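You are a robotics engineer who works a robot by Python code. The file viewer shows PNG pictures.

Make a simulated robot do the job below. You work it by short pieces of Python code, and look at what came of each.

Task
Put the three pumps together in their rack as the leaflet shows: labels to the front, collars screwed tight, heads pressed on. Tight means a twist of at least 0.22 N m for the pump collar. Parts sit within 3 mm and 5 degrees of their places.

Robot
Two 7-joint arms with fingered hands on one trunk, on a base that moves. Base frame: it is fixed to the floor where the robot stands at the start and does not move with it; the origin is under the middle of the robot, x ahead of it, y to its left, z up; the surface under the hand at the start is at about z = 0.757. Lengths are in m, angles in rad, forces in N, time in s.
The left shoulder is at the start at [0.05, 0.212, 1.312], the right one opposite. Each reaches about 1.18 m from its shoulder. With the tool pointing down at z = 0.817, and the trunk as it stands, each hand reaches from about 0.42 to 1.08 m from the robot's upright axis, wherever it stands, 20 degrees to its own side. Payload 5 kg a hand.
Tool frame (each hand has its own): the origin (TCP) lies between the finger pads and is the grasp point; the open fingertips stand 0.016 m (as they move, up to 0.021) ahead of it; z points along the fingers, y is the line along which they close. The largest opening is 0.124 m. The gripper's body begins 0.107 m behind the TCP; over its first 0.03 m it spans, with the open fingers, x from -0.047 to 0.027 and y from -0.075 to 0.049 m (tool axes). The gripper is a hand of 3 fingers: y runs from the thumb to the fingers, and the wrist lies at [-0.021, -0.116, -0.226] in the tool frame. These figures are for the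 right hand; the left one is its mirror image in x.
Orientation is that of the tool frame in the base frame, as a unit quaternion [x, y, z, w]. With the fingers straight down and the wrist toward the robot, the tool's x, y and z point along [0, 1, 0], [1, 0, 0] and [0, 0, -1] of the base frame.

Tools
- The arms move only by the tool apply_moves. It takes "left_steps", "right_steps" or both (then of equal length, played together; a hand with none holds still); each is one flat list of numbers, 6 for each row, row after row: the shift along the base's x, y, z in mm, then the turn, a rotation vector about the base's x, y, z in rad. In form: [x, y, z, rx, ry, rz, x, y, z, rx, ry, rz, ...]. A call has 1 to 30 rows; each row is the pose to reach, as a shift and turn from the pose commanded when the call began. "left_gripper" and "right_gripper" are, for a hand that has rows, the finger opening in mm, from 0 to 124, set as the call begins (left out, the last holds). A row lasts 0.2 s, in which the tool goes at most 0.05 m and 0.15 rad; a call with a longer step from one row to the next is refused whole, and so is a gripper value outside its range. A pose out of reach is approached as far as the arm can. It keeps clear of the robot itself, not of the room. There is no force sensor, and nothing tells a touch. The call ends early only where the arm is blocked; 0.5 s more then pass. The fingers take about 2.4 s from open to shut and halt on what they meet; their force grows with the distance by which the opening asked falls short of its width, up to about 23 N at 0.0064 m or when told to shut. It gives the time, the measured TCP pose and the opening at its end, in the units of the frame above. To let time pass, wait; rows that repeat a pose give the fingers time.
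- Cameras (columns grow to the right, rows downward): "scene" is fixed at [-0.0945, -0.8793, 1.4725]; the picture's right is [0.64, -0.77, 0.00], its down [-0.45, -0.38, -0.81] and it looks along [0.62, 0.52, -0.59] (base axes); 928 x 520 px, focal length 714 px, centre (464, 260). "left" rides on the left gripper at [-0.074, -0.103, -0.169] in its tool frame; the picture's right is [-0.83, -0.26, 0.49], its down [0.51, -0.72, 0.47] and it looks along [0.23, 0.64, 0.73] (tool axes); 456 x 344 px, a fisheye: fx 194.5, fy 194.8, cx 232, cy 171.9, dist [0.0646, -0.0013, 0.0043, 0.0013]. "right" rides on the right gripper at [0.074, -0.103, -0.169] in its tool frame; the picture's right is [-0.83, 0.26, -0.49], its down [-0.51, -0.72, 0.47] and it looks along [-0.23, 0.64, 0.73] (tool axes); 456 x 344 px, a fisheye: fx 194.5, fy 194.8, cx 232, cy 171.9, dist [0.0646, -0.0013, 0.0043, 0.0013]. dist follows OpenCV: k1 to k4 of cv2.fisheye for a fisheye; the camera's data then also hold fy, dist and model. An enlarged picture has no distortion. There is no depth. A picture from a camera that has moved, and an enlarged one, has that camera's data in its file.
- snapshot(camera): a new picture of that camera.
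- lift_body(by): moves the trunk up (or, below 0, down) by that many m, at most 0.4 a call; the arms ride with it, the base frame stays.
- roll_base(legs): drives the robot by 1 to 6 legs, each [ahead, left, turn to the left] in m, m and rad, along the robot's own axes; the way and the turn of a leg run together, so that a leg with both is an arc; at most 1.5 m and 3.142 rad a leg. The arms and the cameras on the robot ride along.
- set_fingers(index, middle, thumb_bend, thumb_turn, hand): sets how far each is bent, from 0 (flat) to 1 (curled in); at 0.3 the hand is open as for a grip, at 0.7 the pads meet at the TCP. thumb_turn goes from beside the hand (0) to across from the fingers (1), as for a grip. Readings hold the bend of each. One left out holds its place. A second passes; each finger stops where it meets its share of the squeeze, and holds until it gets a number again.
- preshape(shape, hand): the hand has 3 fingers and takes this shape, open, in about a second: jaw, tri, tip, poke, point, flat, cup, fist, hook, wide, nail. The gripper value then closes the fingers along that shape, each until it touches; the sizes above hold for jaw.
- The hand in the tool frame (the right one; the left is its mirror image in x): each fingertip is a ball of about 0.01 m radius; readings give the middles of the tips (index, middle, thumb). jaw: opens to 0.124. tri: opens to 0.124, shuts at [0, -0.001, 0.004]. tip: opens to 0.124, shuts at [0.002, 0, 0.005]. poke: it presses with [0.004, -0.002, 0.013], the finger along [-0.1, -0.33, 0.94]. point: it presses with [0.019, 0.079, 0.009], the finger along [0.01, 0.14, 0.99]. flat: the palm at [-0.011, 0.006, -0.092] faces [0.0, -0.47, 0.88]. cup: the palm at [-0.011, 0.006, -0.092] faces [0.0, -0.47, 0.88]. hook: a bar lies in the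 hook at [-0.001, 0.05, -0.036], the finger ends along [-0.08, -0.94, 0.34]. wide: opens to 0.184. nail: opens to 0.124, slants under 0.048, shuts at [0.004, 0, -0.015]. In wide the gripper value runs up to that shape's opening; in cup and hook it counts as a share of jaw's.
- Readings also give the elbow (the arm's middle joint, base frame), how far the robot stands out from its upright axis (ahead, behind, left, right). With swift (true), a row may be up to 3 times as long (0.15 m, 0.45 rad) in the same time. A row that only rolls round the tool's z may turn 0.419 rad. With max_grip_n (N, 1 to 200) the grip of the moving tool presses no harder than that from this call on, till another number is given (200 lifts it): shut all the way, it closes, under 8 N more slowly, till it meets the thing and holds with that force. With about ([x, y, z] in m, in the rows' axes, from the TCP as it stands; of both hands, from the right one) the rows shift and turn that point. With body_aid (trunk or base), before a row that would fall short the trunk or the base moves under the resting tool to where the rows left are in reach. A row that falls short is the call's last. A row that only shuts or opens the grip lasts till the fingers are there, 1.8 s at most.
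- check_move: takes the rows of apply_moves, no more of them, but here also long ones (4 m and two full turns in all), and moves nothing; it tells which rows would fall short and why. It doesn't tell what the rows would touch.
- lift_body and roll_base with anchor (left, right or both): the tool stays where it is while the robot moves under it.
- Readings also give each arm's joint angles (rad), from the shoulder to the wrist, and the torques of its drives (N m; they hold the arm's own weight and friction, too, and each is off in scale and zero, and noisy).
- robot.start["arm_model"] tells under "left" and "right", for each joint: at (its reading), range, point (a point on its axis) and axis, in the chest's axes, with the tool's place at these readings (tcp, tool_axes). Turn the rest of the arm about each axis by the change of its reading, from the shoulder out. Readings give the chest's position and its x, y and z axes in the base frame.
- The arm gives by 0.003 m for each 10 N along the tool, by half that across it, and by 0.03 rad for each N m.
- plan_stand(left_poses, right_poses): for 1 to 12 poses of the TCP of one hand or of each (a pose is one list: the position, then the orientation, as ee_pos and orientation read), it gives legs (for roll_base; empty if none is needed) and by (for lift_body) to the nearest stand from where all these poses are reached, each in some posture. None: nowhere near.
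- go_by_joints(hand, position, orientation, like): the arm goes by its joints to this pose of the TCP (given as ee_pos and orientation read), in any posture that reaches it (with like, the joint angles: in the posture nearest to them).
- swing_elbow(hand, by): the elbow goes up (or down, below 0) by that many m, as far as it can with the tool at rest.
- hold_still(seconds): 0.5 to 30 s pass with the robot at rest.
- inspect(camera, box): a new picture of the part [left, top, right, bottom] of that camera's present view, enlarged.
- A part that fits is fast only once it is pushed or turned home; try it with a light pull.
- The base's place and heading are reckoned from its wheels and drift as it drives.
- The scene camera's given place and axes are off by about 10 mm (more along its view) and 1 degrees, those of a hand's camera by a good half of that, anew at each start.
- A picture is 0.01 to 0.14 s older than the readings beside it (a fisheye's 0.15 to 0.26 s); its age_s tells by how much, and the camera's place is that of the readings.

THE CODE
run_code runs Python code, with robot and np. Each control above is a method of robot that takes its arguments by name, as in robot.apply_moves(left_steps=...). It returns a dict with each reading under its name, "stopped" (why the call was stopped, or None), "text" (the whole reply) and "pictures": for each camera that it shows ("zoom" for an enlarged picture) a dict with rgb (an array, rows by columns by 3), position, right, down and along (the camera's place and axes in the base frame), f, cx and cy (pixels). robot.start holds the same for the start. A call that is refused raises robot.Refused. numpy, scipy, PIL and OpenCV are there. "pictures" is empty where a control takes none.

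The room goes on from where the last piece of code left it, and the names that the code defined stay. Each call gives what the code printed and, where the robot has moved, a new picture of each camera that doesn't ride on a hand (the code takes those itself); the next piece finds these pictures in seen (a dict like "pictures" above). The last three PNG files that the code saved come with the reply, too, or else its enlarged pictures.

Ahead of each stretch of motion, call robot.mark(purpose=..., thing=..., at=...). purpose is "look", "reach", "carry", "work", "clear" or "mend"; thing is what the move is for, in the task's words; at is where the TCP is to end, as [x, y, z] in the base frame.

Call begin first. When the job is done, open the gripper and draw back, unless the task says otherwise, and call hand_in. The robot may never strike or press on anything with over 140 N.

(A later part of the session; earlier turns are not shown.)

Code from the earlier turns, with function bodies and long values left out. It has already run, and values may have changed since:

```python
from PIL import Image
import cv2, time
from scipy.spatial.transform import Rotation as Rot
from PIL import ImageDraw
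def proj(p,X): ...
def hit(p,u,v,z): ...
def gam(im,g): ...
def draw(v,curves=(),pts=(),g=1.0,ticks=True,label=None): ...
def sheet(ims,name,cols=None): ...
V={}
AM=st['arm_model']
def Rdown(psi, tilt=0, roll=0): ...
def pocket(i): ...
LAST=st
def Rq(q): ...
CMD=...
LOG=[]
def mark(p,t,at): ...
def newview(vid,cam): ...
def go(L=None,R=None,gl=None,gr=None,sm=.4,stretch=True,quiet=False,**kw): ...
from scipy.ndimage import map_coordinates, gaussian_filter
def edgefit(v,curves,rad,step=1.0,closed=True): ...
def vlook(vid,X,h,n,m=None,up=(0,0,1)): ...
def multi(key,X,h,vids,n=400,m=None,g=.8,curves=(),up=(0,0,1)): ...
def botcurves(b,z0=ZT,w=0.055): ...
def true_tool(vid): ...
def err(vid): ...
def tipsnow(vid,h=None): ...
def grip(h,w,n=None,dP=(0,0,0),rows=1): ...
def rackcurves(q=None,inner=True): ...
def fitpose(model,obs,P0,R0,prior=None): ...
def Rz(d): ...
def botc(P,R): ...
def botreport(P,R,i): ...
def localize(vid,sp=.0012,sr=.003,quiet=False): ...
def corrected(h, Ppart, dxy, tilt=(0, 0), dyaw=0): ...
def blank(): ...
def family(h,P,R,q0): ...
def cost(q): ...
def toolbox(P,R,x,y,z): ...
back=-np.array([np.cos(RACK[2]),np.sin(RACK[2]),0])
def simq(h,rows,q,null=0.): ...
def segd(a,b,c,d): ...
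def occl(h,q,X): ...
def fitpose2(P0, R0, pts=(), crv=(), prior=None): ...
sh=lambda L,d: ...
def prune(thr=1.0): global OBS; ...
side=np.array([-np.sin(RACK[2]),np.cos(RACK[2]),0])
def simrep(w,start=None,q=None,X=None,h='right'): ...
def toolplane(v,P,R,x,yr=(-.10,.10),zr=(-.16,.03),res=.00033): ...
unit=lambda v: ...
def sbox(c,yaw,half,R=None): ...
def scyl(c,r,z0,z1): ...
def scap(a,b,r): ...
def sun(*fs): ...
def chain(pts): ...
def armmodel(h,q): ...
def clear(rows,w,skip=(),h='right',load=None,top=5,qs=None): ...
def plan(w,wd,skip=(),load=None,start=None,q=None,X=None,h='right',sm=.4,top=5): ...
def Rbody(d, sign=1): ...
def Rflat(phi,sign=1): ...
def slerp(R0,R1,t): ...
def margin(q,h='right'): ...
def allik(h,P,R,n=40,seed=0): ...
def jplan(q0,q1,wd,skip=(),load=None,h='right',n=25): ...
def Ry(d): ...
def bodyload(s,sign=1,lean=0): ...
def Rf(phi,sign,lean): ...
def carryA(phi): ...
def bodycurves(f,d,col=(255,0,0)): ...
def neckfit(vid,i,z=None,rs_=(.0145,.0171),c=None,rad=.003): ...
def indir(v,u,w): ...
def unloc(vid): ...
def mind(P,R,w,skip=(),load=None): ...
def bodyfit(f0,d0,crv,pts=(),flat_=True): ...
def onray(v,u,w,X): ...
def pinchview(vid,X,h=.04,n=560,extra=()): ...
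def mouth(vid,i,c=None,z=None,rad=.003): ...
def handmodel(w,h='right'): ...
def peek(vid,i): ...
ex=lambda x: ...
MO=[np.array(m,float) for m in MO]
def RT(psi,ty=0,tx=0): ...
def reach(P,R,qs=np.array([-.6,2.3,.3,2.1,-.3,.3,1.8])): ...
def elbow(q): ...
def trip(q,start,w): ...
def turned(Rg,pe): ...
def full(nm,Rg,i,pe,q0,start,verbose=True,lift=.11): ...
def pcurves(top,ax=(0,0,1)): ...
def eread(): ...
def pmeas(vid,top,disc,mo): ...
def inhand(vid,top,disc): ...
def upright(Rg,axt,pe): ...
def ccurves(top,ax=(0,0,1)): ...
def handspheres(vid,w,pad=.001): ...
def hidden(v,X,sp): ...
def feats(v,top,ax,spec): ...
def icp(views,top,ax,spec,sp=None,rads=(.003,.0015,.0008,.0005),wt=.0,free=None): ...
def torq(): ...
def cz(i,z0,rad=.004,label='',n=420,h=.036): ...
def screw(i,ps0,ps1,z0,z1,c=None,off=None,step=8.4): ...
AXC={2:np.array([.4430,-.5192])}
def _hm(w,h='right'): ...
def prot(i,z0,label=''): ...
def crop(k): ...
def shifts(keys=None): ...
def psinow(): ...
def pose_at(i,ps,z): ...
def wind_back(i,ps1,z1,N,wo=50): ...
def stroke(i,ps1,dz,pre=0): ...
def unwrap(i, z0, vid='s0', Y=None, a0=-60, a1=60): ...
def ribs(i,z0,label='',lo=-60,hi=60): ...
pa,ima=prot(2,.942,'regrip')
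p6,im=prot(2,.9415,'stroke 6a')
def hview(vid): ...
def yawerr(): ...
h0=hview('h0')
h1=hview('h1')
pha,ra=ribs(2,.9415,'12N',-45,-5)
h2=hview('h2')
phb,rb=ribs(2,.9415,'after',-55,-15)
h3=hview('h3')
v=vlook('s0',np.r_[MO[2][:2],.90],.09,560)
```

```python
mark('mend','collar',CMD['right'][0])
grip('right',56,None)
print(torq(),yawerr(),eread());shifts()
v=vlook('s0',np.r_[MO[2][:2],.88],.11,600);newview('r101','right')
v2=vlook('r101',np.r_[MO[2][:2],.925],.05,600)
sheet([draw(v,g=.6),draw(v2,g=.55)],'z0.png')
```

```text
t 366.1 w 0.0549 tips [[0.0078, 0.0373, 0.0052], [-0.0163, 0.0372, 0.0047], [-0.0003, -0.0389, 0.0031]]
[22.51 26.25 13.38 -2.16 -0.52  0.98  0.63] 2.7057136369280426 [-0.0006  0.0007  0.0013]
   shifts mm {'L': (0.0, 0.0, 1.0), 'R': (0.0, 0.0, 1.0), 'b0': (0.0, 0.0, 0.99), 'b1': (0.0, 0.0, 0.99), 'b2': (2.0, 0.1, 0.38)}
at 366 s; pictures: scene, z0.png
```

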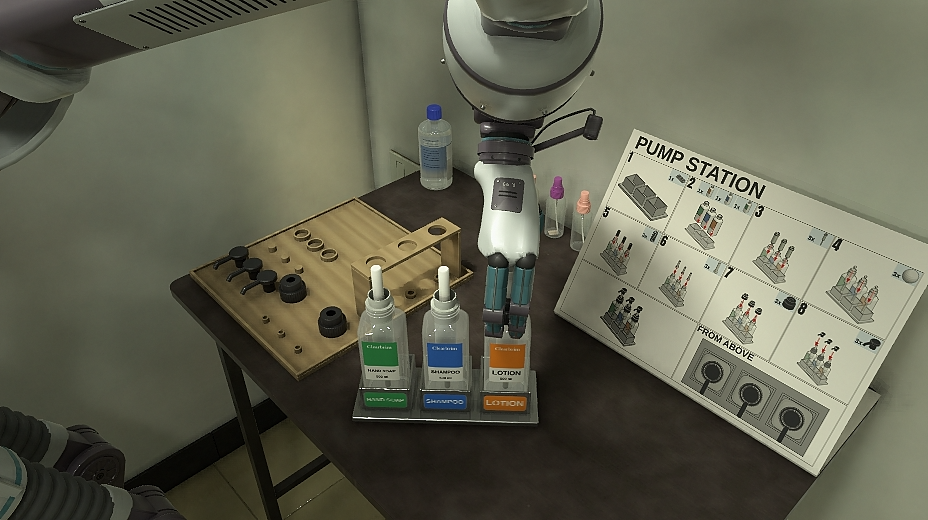

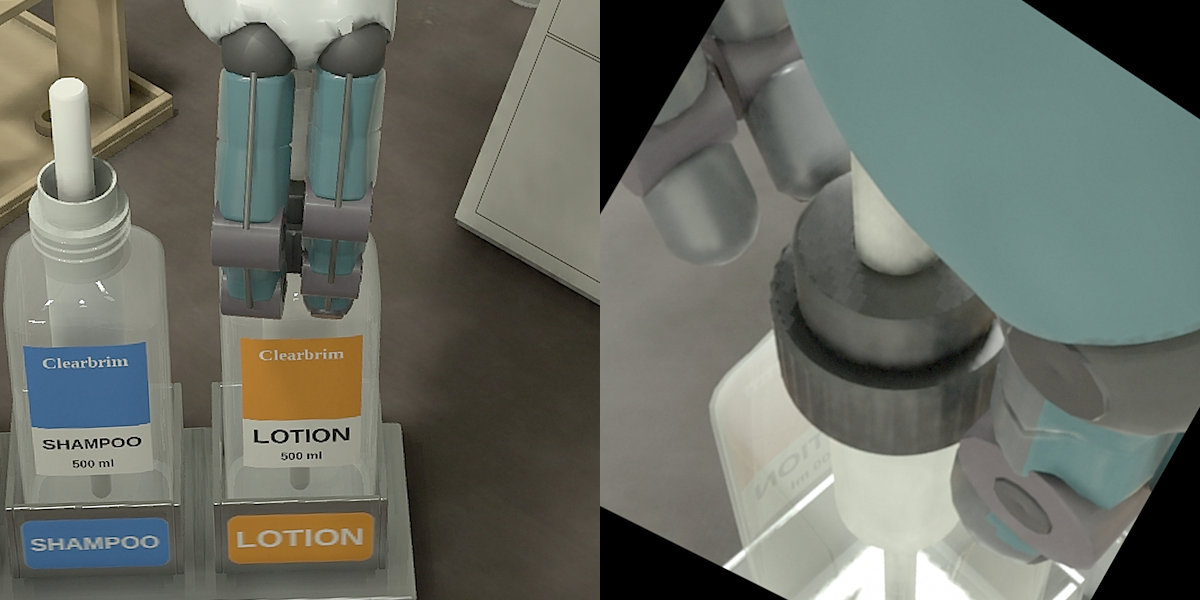

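```python
def links(q,ch):
    m=AM['right'];R=np.eye(3);t=np.zeros(3);o=[]
    for i in range(7):
        a=unit(np.array(m['axis'][i],float));p=np.array(m['point'][i]);pw=ch['p']+ch['R']@(R@p+t);aw=ch['R']@R@a
        Ri=Rot.from_rotvec(a*(q[i]-m['at'][i])).as_matrix();t=R@(p-Ri@p)+t;R=R@Ri;o.append((pw,aw,ch['R']@R))
    return o
def chest(r): return {'p':np.array(r['chest position']),'R':np.array(r['chest axes']).T}
def greg(r,j):
    L=links(np.array(r['right_joint angles']),chest(r));g=np.array([0,0,1.]);a=L[j][1];x=[]
    for k in range(j,7): x+=[a@np.cross(L[k][2][:,c],g) for c in range(3)]
    return np.array(x+[1.])
D=[(t,c,r) for t,c,r in LOG if 'right_joint torques' in r and 'chest axes' in r];print(len(D))
free=[k for k,(t,c,r) in enumerate(D) if (t>150 and t<299) or (t<150 and r['right_gripper_width']>.07) or (t>299 and r['right_gripper_width']>.045)]
GW=[]
for j in range(7):
    A=np.array([greg(D[k][2],j) for k in free]);y=np.array([D[k][2]['right_joint torques'][j] for k in free])
    w_=np.linalg.solve(A.T@A+1e-3*np.eye(A.shape[1]),A.T@y);GW.append(w_);print(j+1,len(y),'res sd %.3f'%np.std(y-A@w_))
def tres(r): return np.array([r['right_joint torques'][j]-greg(r,j)@GW[j] for j in range(7)])
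SD=np.array([np.std([tres(D[k][2])[j] for k in free]) for j in range(7)])
def wrench(r,sd=None):
    L=links(np.array(r['right_joint angles']),chest(r));Pc=np.array(r['right_ee_pos'])+Rq(r['right_orientation'])@np.array([-.004,0,.004])
    J=np.array([np.r_[np.cross(a,Pc-p),a] for p,a,_ in L]);S=SD if sd is None else sd
    pri=np.diag(1/np.array([8,8,10,.1,.1,1.])**2);C=np.linalg.inv(J.T@(J/S[:,None]**2)+pri);w_=C@J.T@(tres(r)/S**2);return w_,np.sqrt(np.diag(C)),J
for t,c,r in D:
    if t>298: 
        w_,s_,J=wrench(r);print('%.1f psi %.0f w %.3f'%(t,np.degrees(np.arctan2(c['right'][1][1,1],c['right'][1][0,1]))%360,r['right_gripper_width']),'res',np.round(tres(r),2),'F',np.round(w_[:3],1),'Mz %.2f+-%.2f'%(w_[5],s_[5]))
print(np.round(J,3));blank()
```

```text
156
1 82 res sd 0.722
2 82 res sd 0.481
3 82 res sd 0.480
4 82 res sd 0.477
5 82 res sd 0.078
6 82 res sd 0.084
7 82 res sd 0.055
298.7 psi 282 w 0.033 res [-0.05  0.01 -0.19  0.19 -0.03 -0.07 -0.03] F [ 0.1  0.1 -0.2] Mz 0.05+-0.08
300.4 psi 282 w 0.033 res [ 0.58  1.46  0.18  0.41 -0.13 -0.01 -0.01] F [-0.1  0.3  1.8] Mz 0.05+-0.08
301.5 psi 282 w 0.034 res [-3.82 -3.08 -3.81  0.2   0.87 -0.82 -0.05] F [ 0.6  0.8 -9.6] Mz 0.00+-0.08
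307.3 psi 158 w 0.034 res [-2.18 -0.97 -0.98 -1.3  -0.53 -0.94 -0.19] F [ 1.8 -0.8 -5.8] Mz 0.07+-0.07
308.7 psi 158 w 0.050 res [ 0.3  -0.27  0.32 -0.   -0.04  0.07  0.05] F [-0.1 -0.3  0.5] Mz -0.03+-0.07
313.0 psi 316 w 0.050 res [-0.7  -0.03  0.28 -0.29  0.   -0.11  0.04] F [ 0.8  0.1 -1.2] Mz -0.04+-0.07
314.7 psi 316 w 0.036 res [-0.9   0.55  0.68  0.04  0.11 -0.15  0.01] F [-0.3  0.7  0.5] Mz -0.04+-0.07
319.0 psi 162 w 0.034 res [-0.07 -0.6   0.2  -1.   -0.09 -0.16  0.01] F [ 0.6 -0.6 -0.4] Mz -0.08+-0.07
320.3 psi 162 w 0.049 res [-0.   -0.5   0.93 -0.17  0.01  0.02  0.04] F [ 0.2 -0.1  0.7] Mz -0.05+-0.07
324.6 psi 316 w 0.050 res [-0.53 -0.22 -0.03  0.48  0.03  0.01  0.  ] F [-0.4  0.2  0.1] Mz -0.01+-0.07
325.9 psi 316 w 0.035 res [-0.83 -0.14  0.35  0.14 -0.11  0.08  0.04] F [ 0.5 -0.1 -0.3] Mz -0.01+-0.07
330.3 psi 162 w 0.035 res [ 0.56 -0.23  0.75 -0.24  0.1   0.24 -0.01] F [-0.1 -0.   1.8] Mz 0.02+-0.07
331.8 psi 162 w 0.049 res [-0.27  0.28 -0.37  0.51  0.03  0.11  0.02] F [-0.6  0.2 -0.1] Mz 0.02+-0.07
336.0 psi 316 w 0.049 res [-0.09  0.12  0.58 -0.18 -0.01  0.14  0.1 ] F [ 0.4 -0.   0.7] Mz -0.11+-0.07
337.5 psi 316 w 0.034 res [-0.42  1.41 -0.12 -0.93  0.04 -0.08 -0.1 ] F [-0.1 -0.5  0.1] Mz 0.09+-0.07
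341.8 psi 162 w 0.035 res [-1.5  -0.79 -1.01 -0.76 -0.41  0.14  0.06] F [-0.9 -1.8 -1.7] Mz -0.01+-0.07
343.3 psi 162 w 0.050 res [ 0.17  0.3  -0.63 -0.64  0.09  0.06 -0.07] F [-0.1 -0.   0.2] Mz 0.02+-0.07
347.5 psi 316 w 0.050 res [ 0.27 -0.24 -0.68  0.12 -0.05 -0.1  -0.08] F [-0.  -0.1 -0.9] Mz 0.11+-0.07
349.0 psi 316 w 0.032 res [-1.38  0.04  0.   -0.07 -0.   -0.07  0.12] F [ 0.9  0.1 -1.5] Mz -0.10+-0.07
353.3 psi 162 w 0.032 res [ 0.03 -1.3   0.01 -0.7  -0.14  0.16  0.07] F [-0.5 -1.1 -0. ] Mz -0.08+-0.07
354.6 psi 162 w 0.047 res [ 0.42 -0.99 -0.5  -0.24 -0.01 -0.04  0.03] F [-0.3 -0.3 -0.8] Mz -0.08+-0.07
358.7 psi 305 w 0.048 res [ 0.9   0.38  0.23 -0.13  0.02 -0.09  0.01] F [-0.   0.5  0.9] Mz -0.02+-0.07
359.9 psi 305 w 0.032 res [-0.24  0.08  0.07 -0.94 -0.21 -0.    0.  ] F [ 1.6 -0.9 -1.6] Mz 0.04+-0.07
361.8 psi 250 w 0.033 res [-0.13 -2.14 -1.02  0.27  0.44 -0.09  0.04] F [-1.2 -0.1 -2.4] Mz -0.15+-0.08
362.6 psi 250 w 0.032 res [ 0.28 -1.25 -0.38  0.07  0.17  0.07  0.11] F [-0.5 -0.4 -0.7] Mz -0.15+-0.08
363.5 psi 235 w 0.031 res [-2.2  -1.93 -1.28  2.35  1.17  0.24  0.04] F [-4.1  1.7 -1.3] Mz -0.25+-0.07
364.5 psi 210 w 0.026 res [-0.98 -0.26 -0.21  1.6   0.7  -0.73 -0.23] F [-0.3  3.5 -2.7] Mz 0.05+-0.07
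366.1 psi 210 w 0.055 res [ 0.05  0.27  0.65  0.1  -0.09 -0.    0.06] F [0.5 0.1 0.8] Mz -0.03+-0.07
[[ 0.369 -0.001  0.386 -0.003 -1.     0.   ]
 [ 0.213  0.006  0.218 -0.715  0.002  0.699]
 [ 0.429  0.257  0.235  0.335 -0.877  0.345]
 [-0.325  0.381 -0.043  0.453  0.471  0.757]
 [-0.155  0.196  0.     0.595  0.472 -0.65 ]
 [-0.182 -0.138  0.116 -0.575  0.816  0.066]
 [ 0.011 -0.046  0.01  -0.518 -0.301 -0.8  ]]
at 366 s; pictures: z0.png
```

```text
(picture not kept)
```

```python
def collar_in_tool(vid,i,ztop):
    Pt,Rt=true_tool(vid);X=np.r_[MO[i][:2],ztop];up=np.array([0,0,1.])
    v=vlook(vid,X-[0,0,.014],.04,560);sp=handspheres(vid,LAST['right_gripper_width']);cur=[]
    for s in [('arc',.0209,-.0306,-75,30,24),('arc',.0157,-.0003,-85,50,24),('arc',.007,0,-70,30,10)]:
        F,_=feats(v,X,up,[s]);cur.append(F[~hidden(v,F,sp)])
    for s in [('side',.021,-.014,-.029,10),('side',.0164,-.002,-.006,4)]:
        F,_=feats(v,X,up,[s]);cur+=[f_[~hidden(v,f_,sp)] for f_ in np.split(F,2)]
    cur=[c for c in cur if len(c)>2];d,q=edgefit(v,cur,.005/.04*280);u=proj(v,X-[0,0,.015])+d;Y=hit(v,*u,ztop-.015)+[0,0,.015]
    ct=(Y-Pt)@Rt;print('collar in tool',np.round(ct*1000,1),'world',np.round(Y,4),'q %.2f'%q);return ct,draw(v,[c+Y-X for c in cur],g=.55)
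ct,im=collar_in_tool('r101',2,.9415);sheet([im],'z0.png')
def gauge(label=''):
    w_,s_,J=wrench(LAST);R=CMD['right'][1];print('  ',label,'Mz %.2f'%w_[5],'F tool',np.round(w_[:3]@R,1),'yaw lag %.1f'%yawerr(),'tips',LAST['right_fingertips'],'eread',np.round(eread()*1000,1));return w_
```

```text
collar in tool [ -4.7  -1.  -14.7] world [ 0.4433 -0.5192  0.9415] q 2.83
at 366 s; pictures: z0.png
```

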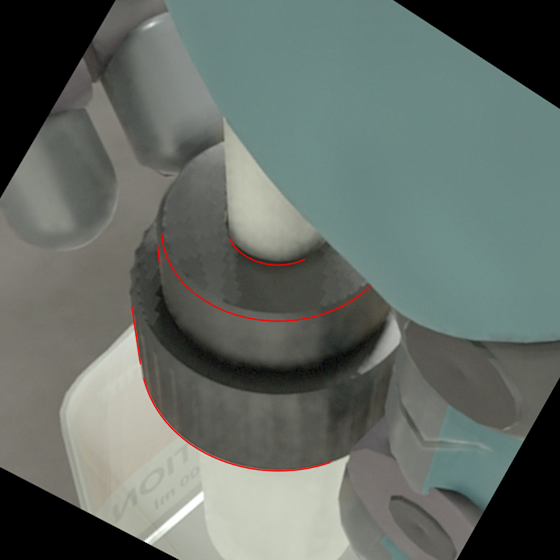

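```python
P,R=CMD['right'];AXW=P+R@np.r_[ct[:2],0]      # collar's axis, in commanded terms
def twist_rows(ps0,ps1,x0,x1,z,axw,y=.0002,step=6.5):
    n=max(1,int(np.ceil(abs(ps1-ps0)/step)));o=[]
    for k in range(1,n+1):
        t=k/n;Rr=Rdown(ps0+(ps1-ps0)*t);Pp=np.r_[axw[:2],0]-Rr@np.array([x0+(x1-x0)*t,y,0]);Pp[2]=z;o.append((Pp,Rr))
    return o
z=P[2]
mark('work','collar',P)
go(R={'rows':twist_rows(210,210,-.0012,-.0012,z,AXW)},gr=48,quiet=True)
r=grip('right',0,20,rows=3);gauge('gripped')
go(R={'rows':twist_rows(210,204,-.0012,-.0012,z-.0004,AXW)+twist_rows(204,191,-.0012,-.0052,z-.0008,AXW,step=4.5)});gauge('19 deg');shifts()
h4=hview('h4');v=vlook('s0',np.r_[MO[2][:2],.89],.10,560);sheet([h4,draw(v,g=.6)],'z0.png')
```

```text
t 368.1 w 0.0328 tips [[0.0085, 0.0243, 0.005], [-0.0161, 0.0245, 0.0038], [-0.0008, -0.0301, 0.0033]]
   gripped Mz -0.09 F tool [-0.3 -0.6 -0.8] yaw lag -0.0 tips [[0.0085, 0.0243, 0.005], [-0.0161, 0.0245, 0.0038], [-0.0008, -0.0301, 0.0033]] eread [-0.9 -0.9  0.8]
4 rows
right t 369.4 cmd [ 0.445  -0.5239  0.9239] psi -169.0 err mm [-1.5  1.6  1.5] mrad [-2.  4.  5.] w 0.0301 q [-0.41  2.06  0.23  1.93 -1.21  1.5   0.28] elbow [ 0.25 -0.63  1.42]
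   19 deg Mz -0.25 F tool [ 1.3 -1.9  2.4] yaw lag 5.0 tips [[0.0097, 0.0214, 0.0051], [-0.0156, 0.023, 0.0038], [-0.003, -0.0274, 0.0033]] eread [-1.5  1.6  1.5]
   shifts mm {'L': (0.0, 0.0, 1.0), 'R': (0.0, 0.0, 1.0), 'b0': (0.0, 0.0, 1.0), 'b1': (0.0, 0.0, 0.99), 'b2': (0.3, -3.7, 0.34)}
at 370 s; pictures: scene, z0.png
```

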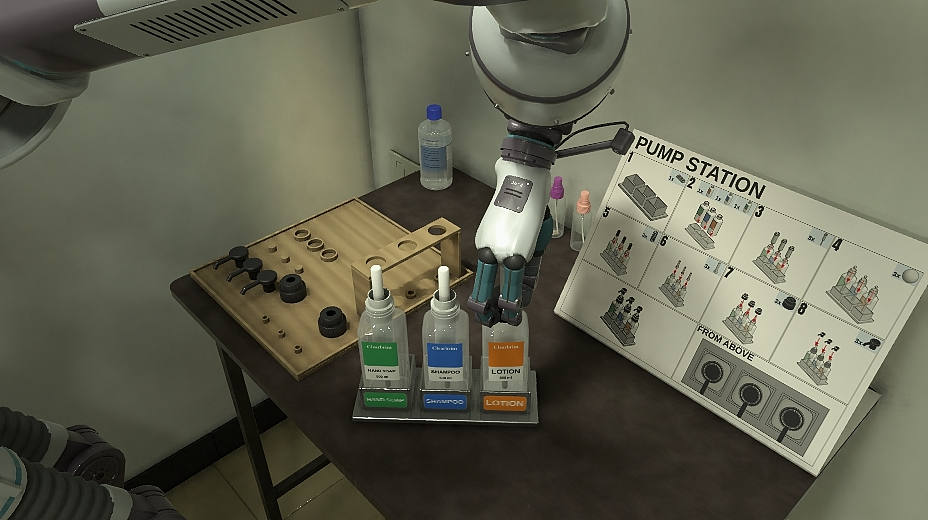

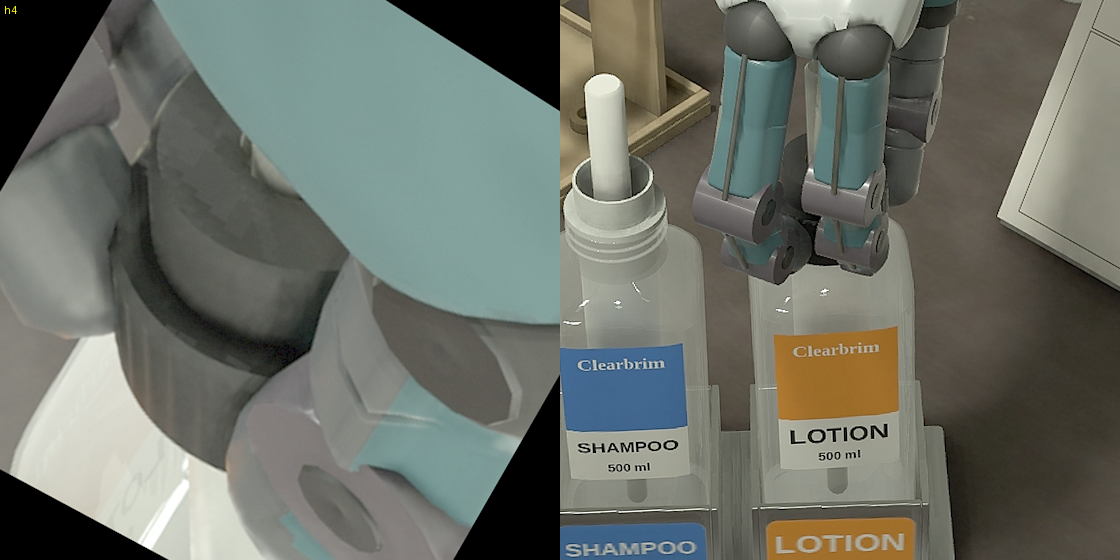

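```python
v=vlook('s0',np.r_[pocket(2)+.5*(pocket(1)-pocket(2)),.845],.10,1000,1000);V['bp']=v
sheet([draw(v,g=.6)],'z0.png')
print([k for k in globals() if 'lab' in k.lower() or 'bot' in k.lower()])
```

```text
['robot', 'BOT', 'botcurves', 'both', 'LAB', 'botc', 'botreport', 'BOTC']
at 370 s; pictures: z0.png
```

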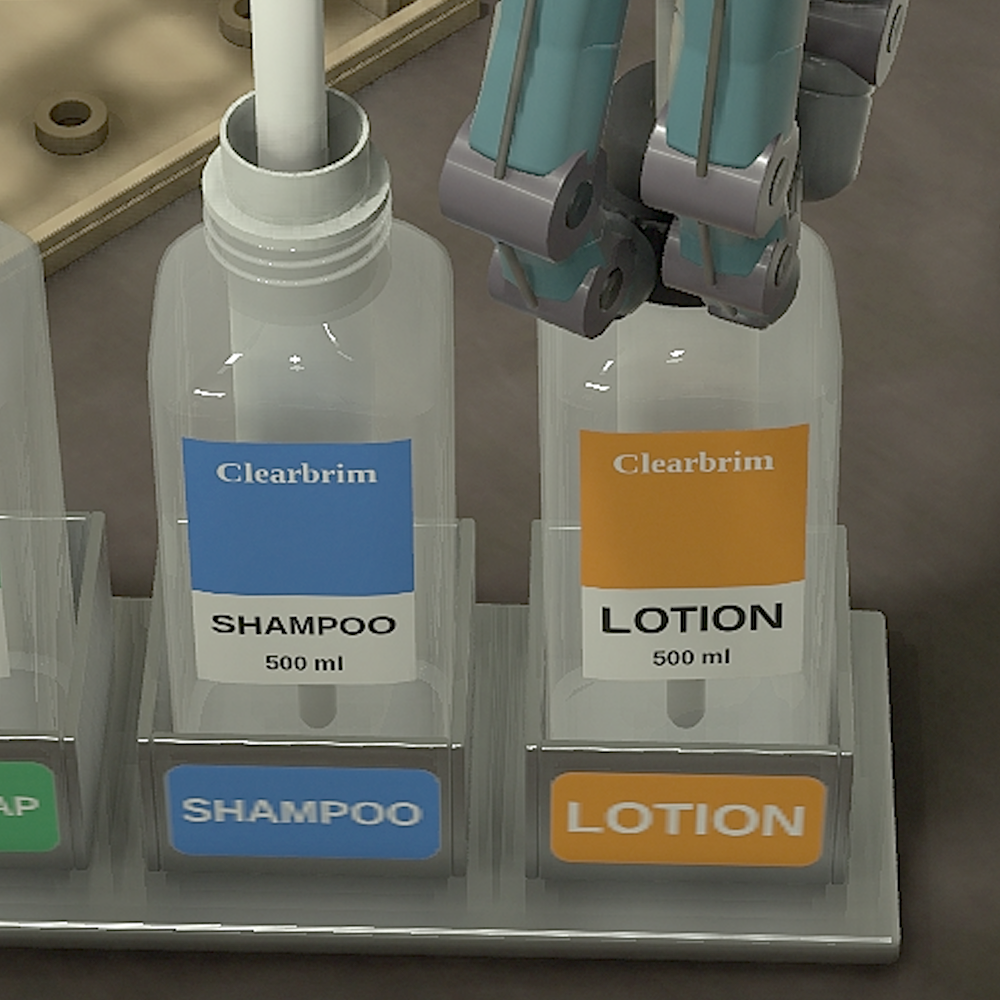

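```python
go(R={'rows':twist_rows(191,181,-.0046,-.0068,z-.0018,AXW,y=-.001,step=3.5)});gauge('29 deg');shifts()
h5=hview('h5');v=vlook('s0',np.r_[MO[2][:2],.89],.10,560);sheet([h5,draw(v,g=.6)],'z0.png')
```

```text
3 rows
right t 370.9 cmd [ 0.4429 -0.5257  0.9229] psi -179.0 err mm [-2.1 -1.3  2.5] mrad [1. 4. 2.] w 0.0153 q [-0.4   2.02  0.22  1.9  -1.14  1.5   0.37] elbow [ 0.23 -0.64  1.42]
   29 deg Mz -0.13 F tool [-4.4 -5.6  4.8] yaw lag 2.3 tips [[0.0096, 0.0054, 0.0024], [-0.0144, 0.0175, 0.0037], [0.0045, -0.0093, 0.0]] eread [-2.1 -1.3  2.5]
   shifts mm {'L': (0.0, -0.1, 0.99), 'R': (0.0, -0.1, 1.0), 'b0': (0.1, -0.2, 0.99), 'b1': (0.1, -0.2, 0.98), 'b2': (-8.8, -6.2, 0.13)}
at 371 s; pictures: scene, z0.png
```

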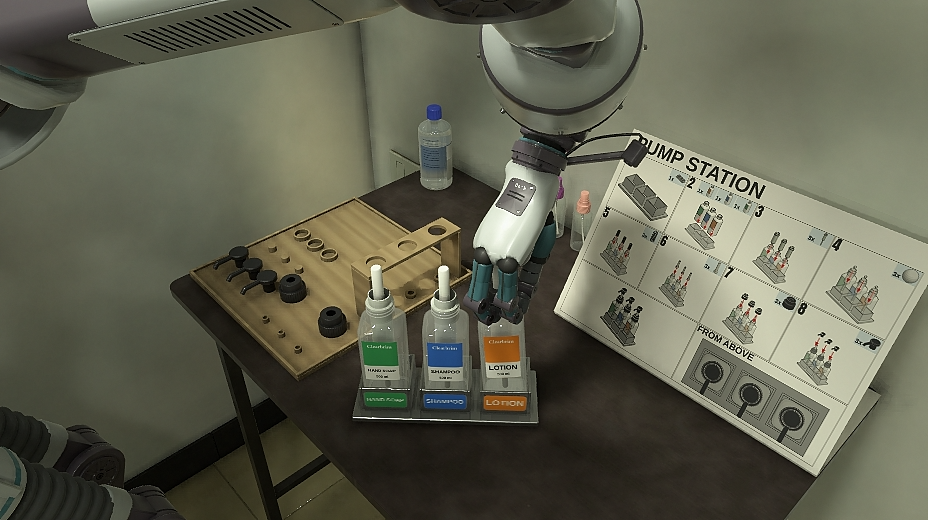

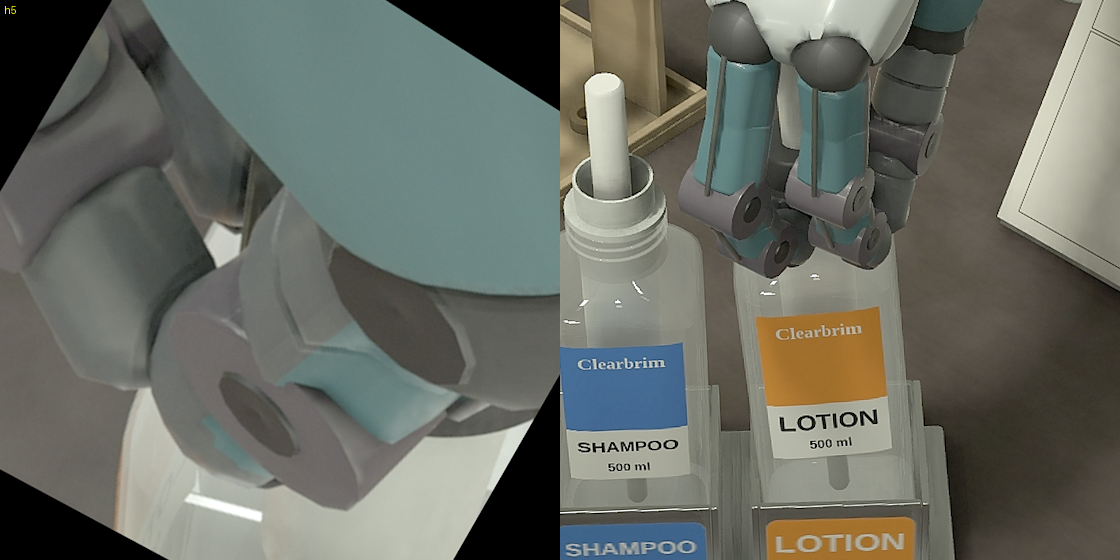

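```python
mark('mend','collar',CMD['right'][0])
grip('right',58,8)
gauge('open');shifts()
v=vlook('s0',np.r_[MO[2][:2],.88],.11,600);newview('r102','right')
ct,im=collar_in_tool('r102',2,.9415)
sheet([draw(v,g=.6),im],'z0.png')
```

```text
t 372.2 w 0.0575 tips [[0.0079, 0.0389, 0.0049], [-0.0159, 0.0386, 0.0056], [0.0006, -0.0414, 0.0028]]
   open Mz 0.03 F tool [-0.2  0.1  0.1] yaw lag 2.3 tips [[0.0079, 0.0389, 0.0049], [-0.0159, 0.0386, 0.0056], [0.0006, -0.0414, 0.0028]] eread [ 0.2 -0.1  2.1]
   shifts mm {'L': (0.0, 0.0, 1.0), 'R': (0.0, 0.0, 1.0), 'b0': (0.1, 0.0, 1.0), 'b1': (0.1, -0.1, 0.99), 'b2': (2.0, 0.2, 0.4)}
collar in tool [ -5.3   1.1 -16.6] world [ 0.4414 -0.521   0.9415] q 3.11
at 372 s; pictures: scene, z0.png
```

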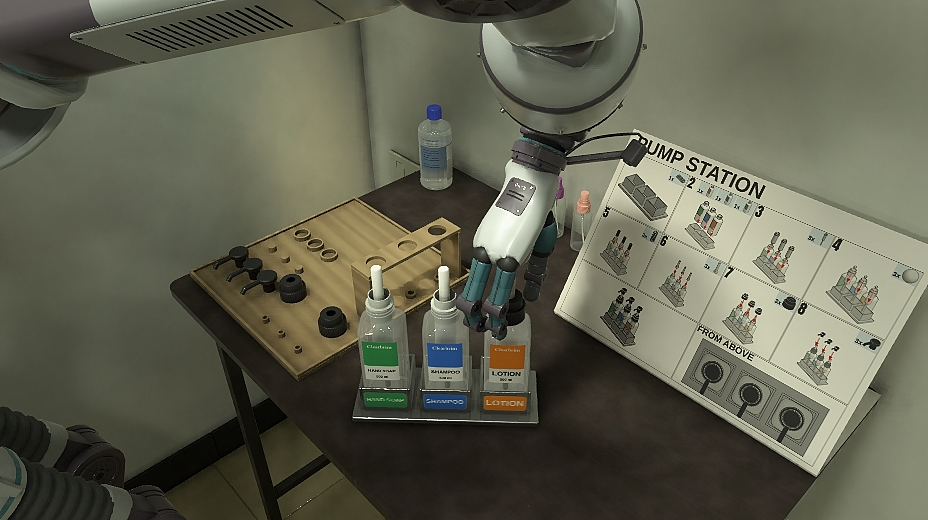

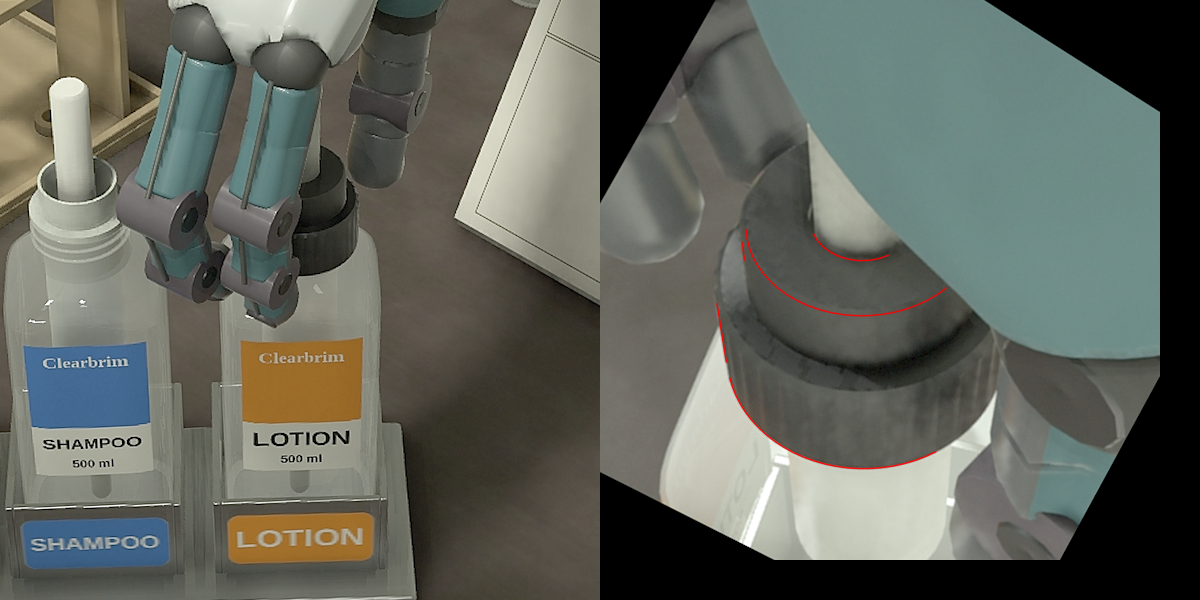

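```python
P,R=CMD['right'];AXW=P+R@np.r_[ct[:2],0]+.5*np.r_[eread()[:2],0];print(AXW,AXC[2])
AXW[:2]=(AXW[:2]+AXC[2])/2;z=.9252
X0=.0018
rows=twist_rows(181,296,-.005,X0,z,AXW,y=0,step=8.3)
o=simq('right',rows,LAST['right_joint angles']);Q=np.array([x[0] for x in o]);clear(rows,.056,('stem2','top2','bottle2'),qs=Q)
mark('work','collar',rows[-1][0])
go(R={'rows':rows},gr=55)
newview('r103','right');ct,im=collar_in_tool('r103',2,.9415);gauge('open')
def byaw(i,label=''):
    # the bottle's turn in its pocket, from the slope of the line between the label's colour and its white part
    C=np.r_[pocket(i)-.0305*np.array(back[:2]),.846];v=vlook('s0',C,.03,480,240);g=v['rgb'].astype(float);sat=g.max(2)-g.min(2);sat=gaussian_filter(sat/(g.max(2)+10),1.5)
    us=np.r_[np.arange(90,391,6)];vs=[]
    for u in us:
        d=-np.diff(sat[:,u-2:u+3].mean(1));k=d.argmax();vs.append(k+.5+(d[k+1]-d[k-1])/(2*(2*d[k]-d[k+1]-d[k-1])+1e-9) if 0<k<len(d)-1 else np.nan)
    vs=np.array(vs);Pw=np.array([hit(v,u+.5,w+.5,.846) for u,w in zip(us,vs) if np.isfinite(w)]);s_=(Pw[:,:2]-C[:2])@np.array(side[:2]);b_=(Pw[:,:2]-C[:2])@np.array(back[:2])
    row=sat[int(np.nanmedian(vs))-25];on=np.where(row>.5*row.max())[0];uc=(on.min()+on.max())/2;sc=(hit(v,uc+.5,np.nanmedian(vs),.846)[:2]-C[:2])@np.array(side[:2])
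    m=np.abs(s_-sc)<.015;co=np.polyfit(s_[m]-sc,b_[m],2);yaw=np.degrees(np.arctan(co[1]))*np.sign(np.cross(np.r_[side[:2],0],np.r_[back[:2],0])[2])
    print('   bottle %d %s yaw %.1f side %.1f back %.1f'%(i,label,yaw,sc*1000,co[2]*1000));return yaw,draw(v,[Pw],g=.7,label='%d %s %.1f'%(i,label,yaw))
ims=[byaw(i)[1] for i in range(3)];pha,ra=ribs(2,.9418,'open',-45,20)
sheet(ims+[im,ra],'z0.png',3)
```

```text
[ 0.4418 -0.5205  0.9229] [ 0.4427 -0.5194]
  clear: top1 6 (thumb r13), stem1 9 (thumb r13), bottle1 11 (thumb r13), top0 82 (thumb r13), bottle0 84 (thumb r13)
14 rows
right t 375.5 cmd [ 0.4407 -0.5207  0.9252] psi -64.0 err mm [-2.7  0.7  0.5] mrad [-3. -3.  4.] w 0.0554 q [-0.02  2.1  -0.32  2.39 -2.42  1.13 -0.68] elbow [ 0.18 -0.63  1.49]
collar in tool [  3.9  -1.  -15.4] world [ 0.4418 -0.5178  0.9415] q 2.89
   open Mz 0.03 F tool [-0.5 -0.5 -2.3] yaw lag 4.2 tips [[0.0082, 0.038, 0.0055], [-0.0164, 0.0373, 0.0053], [-0.0001, -0.0397, 0.0038]] eread [-2.7  0.7  0.5]
   bottle 0  yaw 0.3 side 0.4 back 0.9
   bottle 1  yaw 0.8 side 1.3 back 1.7
   bottle 2  yaw -0.0 side 0.4 back 1.4
 collar top z 0.9412 lateral -0.4 q 3.73
   rib phase 6.3 strength 0.015
at 375 s; pictures: scene, z0.png
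```

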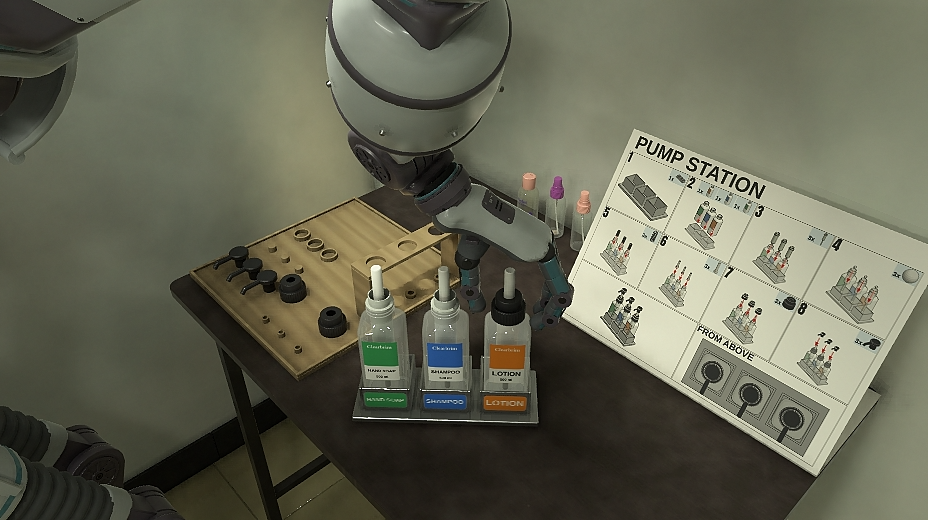

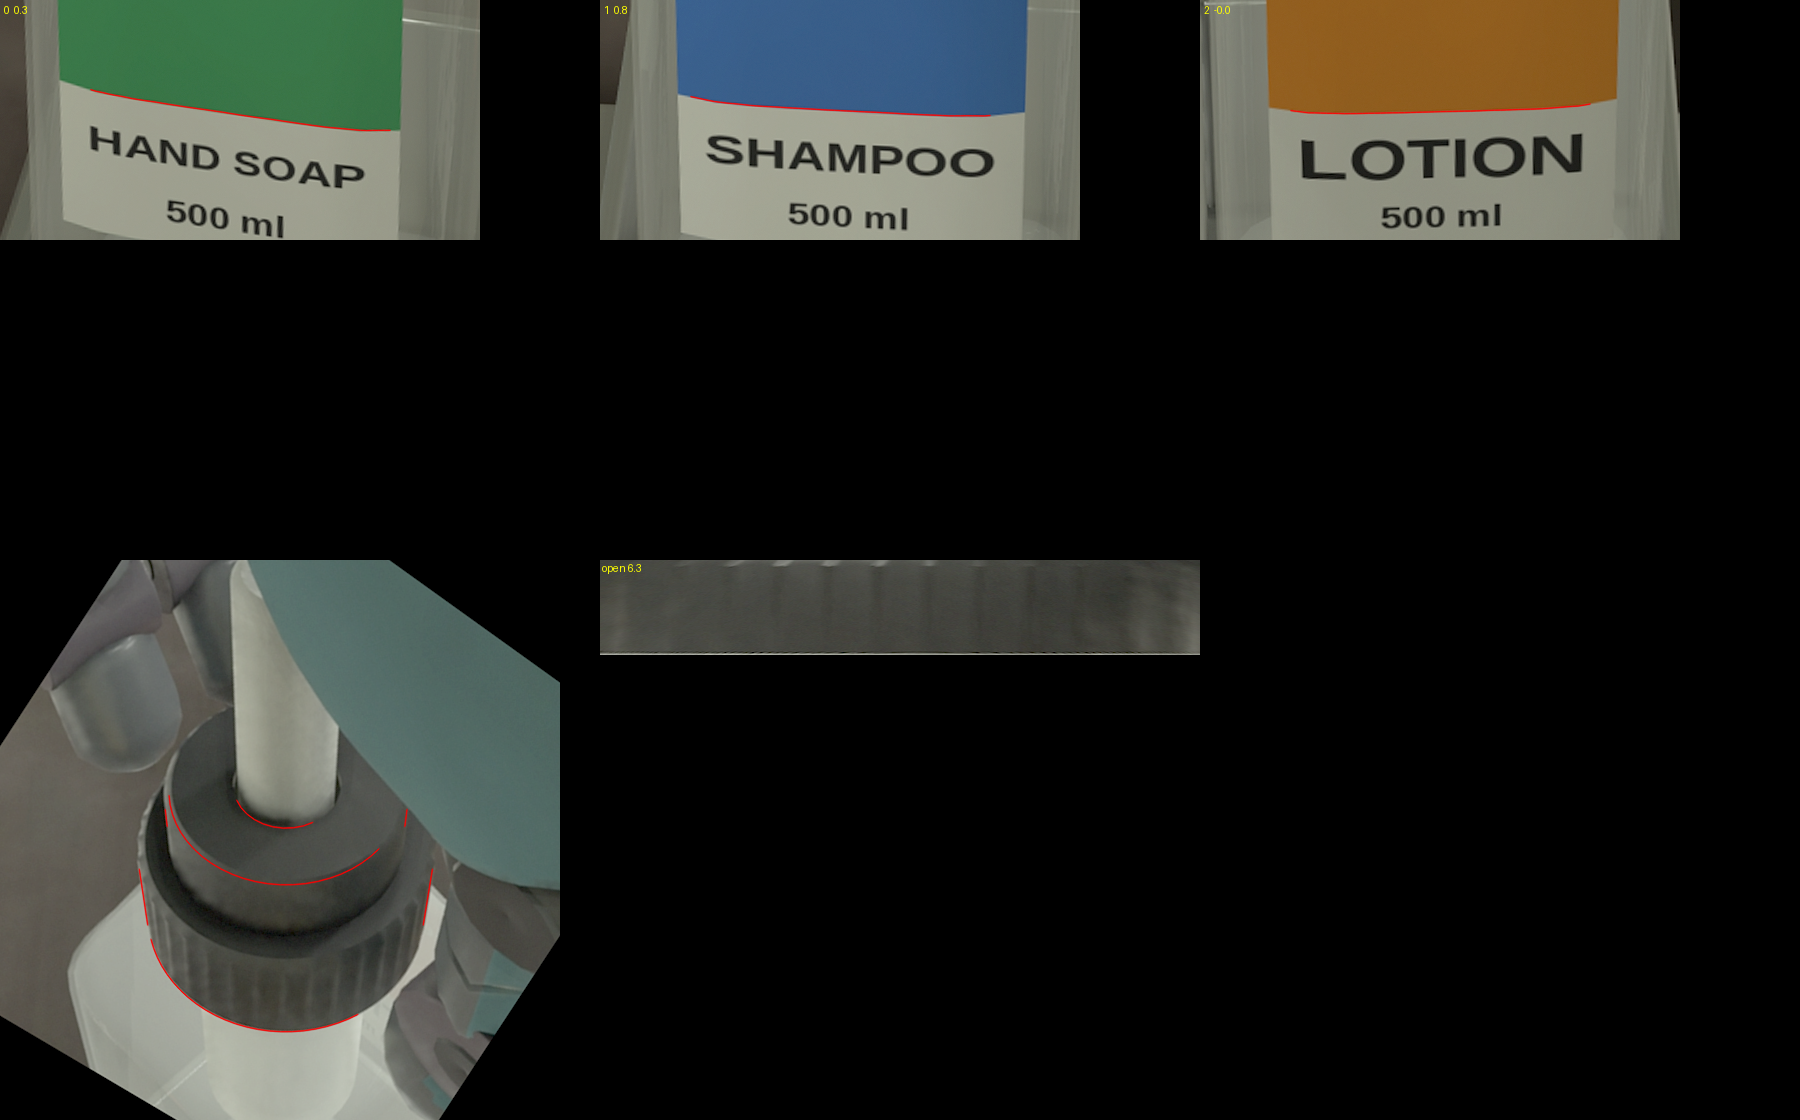

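```python
P,R=CMD['right'];AXW=AXW+R@np.array([.0012,-.0005,0])
go(R={'rows':twist_rows(296,296,X0,X0,z,AXW,y=0)},gr=44,quiet=True)
r=grip('right',29,200,rows=2);gauge('gripped')
ya,ia=byaw(2,'gripped');pha,ra=ribs(2,.9418,'gripped',-45,10)
go(R={'rows':twist_rows(296,289,X0,X0,z-.0008,AXW,y=0,step=7)+twist_rows(289,280,X0,X0-.001,z-.0016,AXW,y=0,step=4.5)});gauge('16 deg');shifts(['L','R'])
yb,ib=byaw(2,'16');phb,rb=ribs(2,.9418,'16',-45,0)
h6=hview('h6');v=vlook('s0',np.r_[MO[2][:2],.91],.07,560);sheet([h6,draw(v,g=.6)],'z0.png');sheet([ra,rb],'z1.png',1)
```

```text
t 377.7 w 0.0326 tips [[0.0094, 0.0267, 0.0055], [-0.0159, 0.0224, 0.0041], [-0.0014, -0.0283, 0.0033]]
   gripped Mz 0.06 F tool [-0.5 -0.1 -0.5] yaw lag 0.3 tips [[0.0094, 0.0267, 0.0055], [-0.0159, 0.0224, 0.0041], [-0.0014, -0.0283, 0.0033]] eread [-1.4 -1.2  1.6]
   bottle 2 gripped yaw 1.9 side 1.9 back 1.2
 collar top z 0.9408 lateral 0.5 q 3.27
   rib phase 8.8 strength 0.011
3 rows
right t 378.8 cmd [ 0.4423 -0.5191  0.9236] psi -80.0 err mm [0.5 0.9 2.8] mrad [-4. -0.  8.] w 0.0318 q [-0.13  2.06 -0.14  2.35 -2.22  1.3  -0.55] elbow [ 0.2  -0.64  1.47]
   16 deg Mz -0.36 F tool [-0.9 -0.1  4.9] yaw lag 7.7 tips [[0.0094, 0.0249, 0.0055], [-0.0159, 0.0224, 0.0041], [-0.0035, -0.029, 0.0028]] eread [0.5 0.9 2.8]
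   shifts mm {'L': (0.0, 0.0, 1.0), 'R': (0.0, 0.0, 1.0)}
   bottle 2 16 yaw -5.3 side -2.7 back 2.1
 collar top z 0.9417 lateral -1.0 q 3.47
   rib phase 1.0 strength 0.010
at 379 s; pictures: scene, z0.png, z1.png
```

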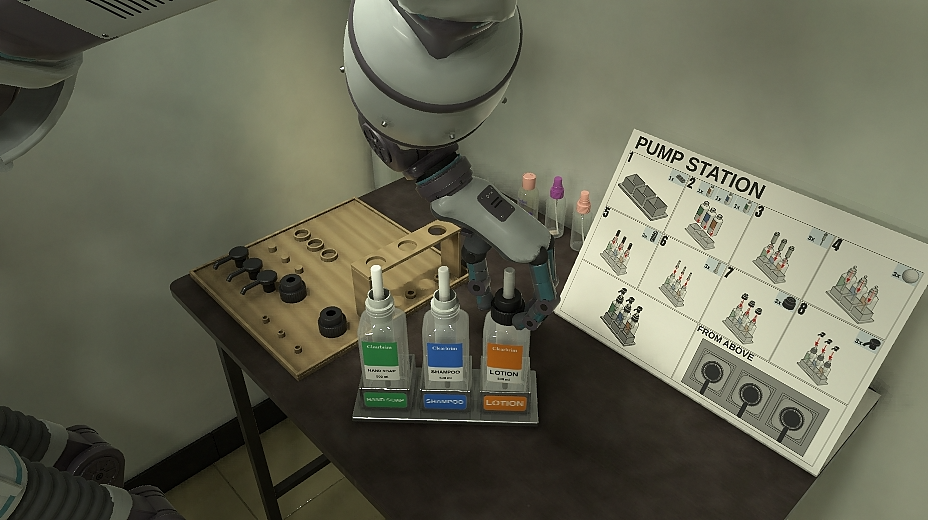

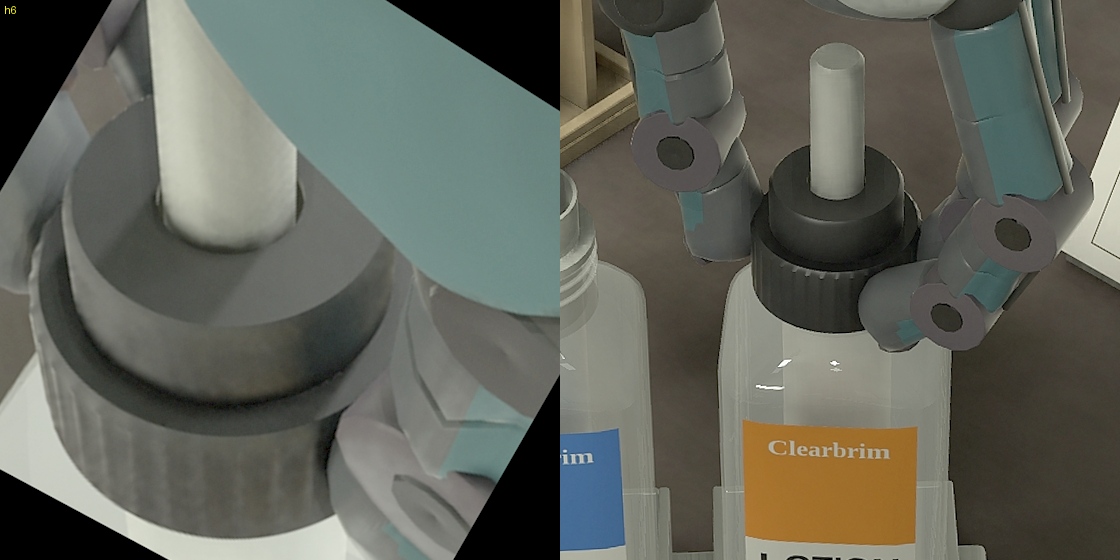

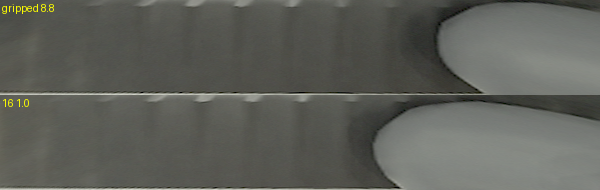

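```python
go(R={'rows':twist_rows(280,276,X0-.001,X0-.0016,z-.0024,AXW,y=0,step=2)});gauge('20 deg');shifts(['L','R'])
yb,ib=byaw(2,'20');phb,rb=ribs(2,.9418,'20',-45,-5)
h7=hview('h7');v=vlook('s0',np.r_[MO[2][:2],.91],.07,560);sheet([h7,draw(v,g=.6)],'z0.png');sheet([ra,rb],'z1.png',1)
```

```text
2 rows
right t 379.7 cmd [ 0.4429 -0.519   0.9228] psi -84.0 err mm [ 1.  -0.1  3.6] mrad [-2.  2. 11.] w 0.031 q [-0.16  2.06 -0.1   2.34 -2.17  1.33 -0.52] elbow [ 0.2  -0.64  1.46]
   20 deg Mz -0.46 F tool [-1.4 -0.1  2.3] yaw lag 11.4 tips [[0.0094, 0.0249, 0.0055], [-0.0159, 0.0224, 0.0041], [-0.0026, -0.0286, 0.0027]] eread [ 1.  -0.1  3.6]
   shifts mm {'L': (0.0, 0.0, 1.0), 'R': (0.0, 0.0, 1.0)}
   bottle 2 20 yaw -5.3 side -2.7 back 2.1
 collar top z 0.9417 lateral -1.0 q 3.38
   rib phase 0.6 strength 0.008
at 380 s; pictures: scene, z0.png, z1.png
```

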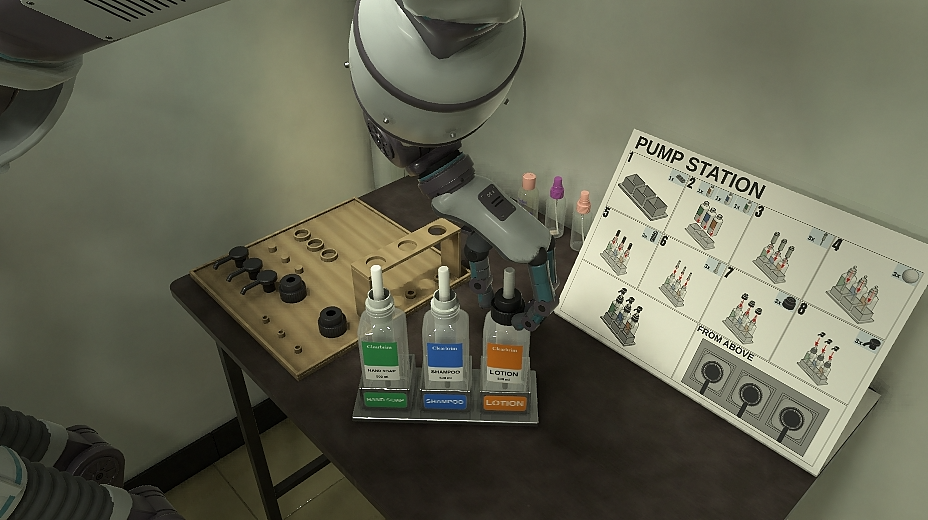

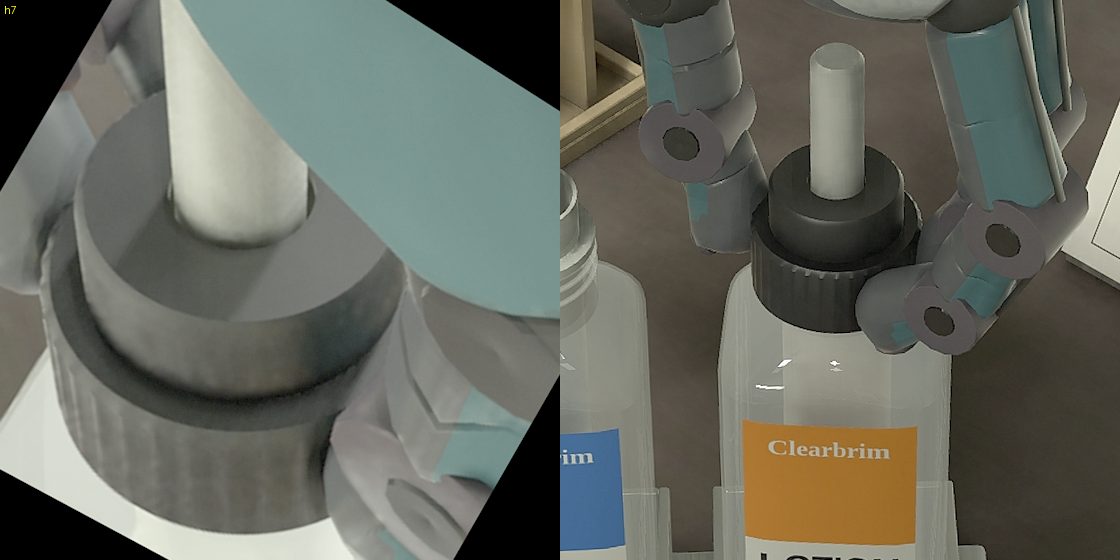

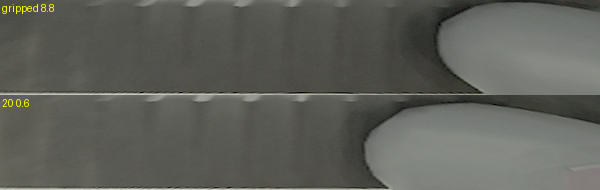

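```python
go(R={'rows':twist_rows(276,290.5,X0-.0016,X0-.0005,z-.0016,AXW,y=0,step=5)});gauge('back')
yb,ib=byaw(2,'back');phb,rb=ribs(2,.9418,'back',-45,5)
v=vlook('s0',np.r_[MO[2][:2],.89],.09,560);sheet([draw(v,g=.6)],'z0.png')
```

```text
3 rows
right t 380.8 cmd [ 0.4419 -0.5194  0.9236] psi -69.5 err mm [1.  0.6 2.9] mrad [-1. -4.  2.] w 0.0317 q [-0.06  2.07 -0.25  2.38 -2.35  1.21 -0.65] elbow [ 0.18 -0.64  1.48]
   back Mz 0.02 F tool [-0.1 -1.2  2.5] yaw lag 2.1 tips [[0.0075, 0.0262, 0.005], [-0.0159, 0.0224, 0.0041], [0.003, -0.029, 0.004]] eread [1.  0.6 2.9]
   bottle 2 back yaw -4.4 side -2.5 back 2.3
 collar top z 0.9419 lateral -1.2 q 3.55
   rib phase 1.7 strength 0.009
at 381 s; pictures: scene, z0.png
```

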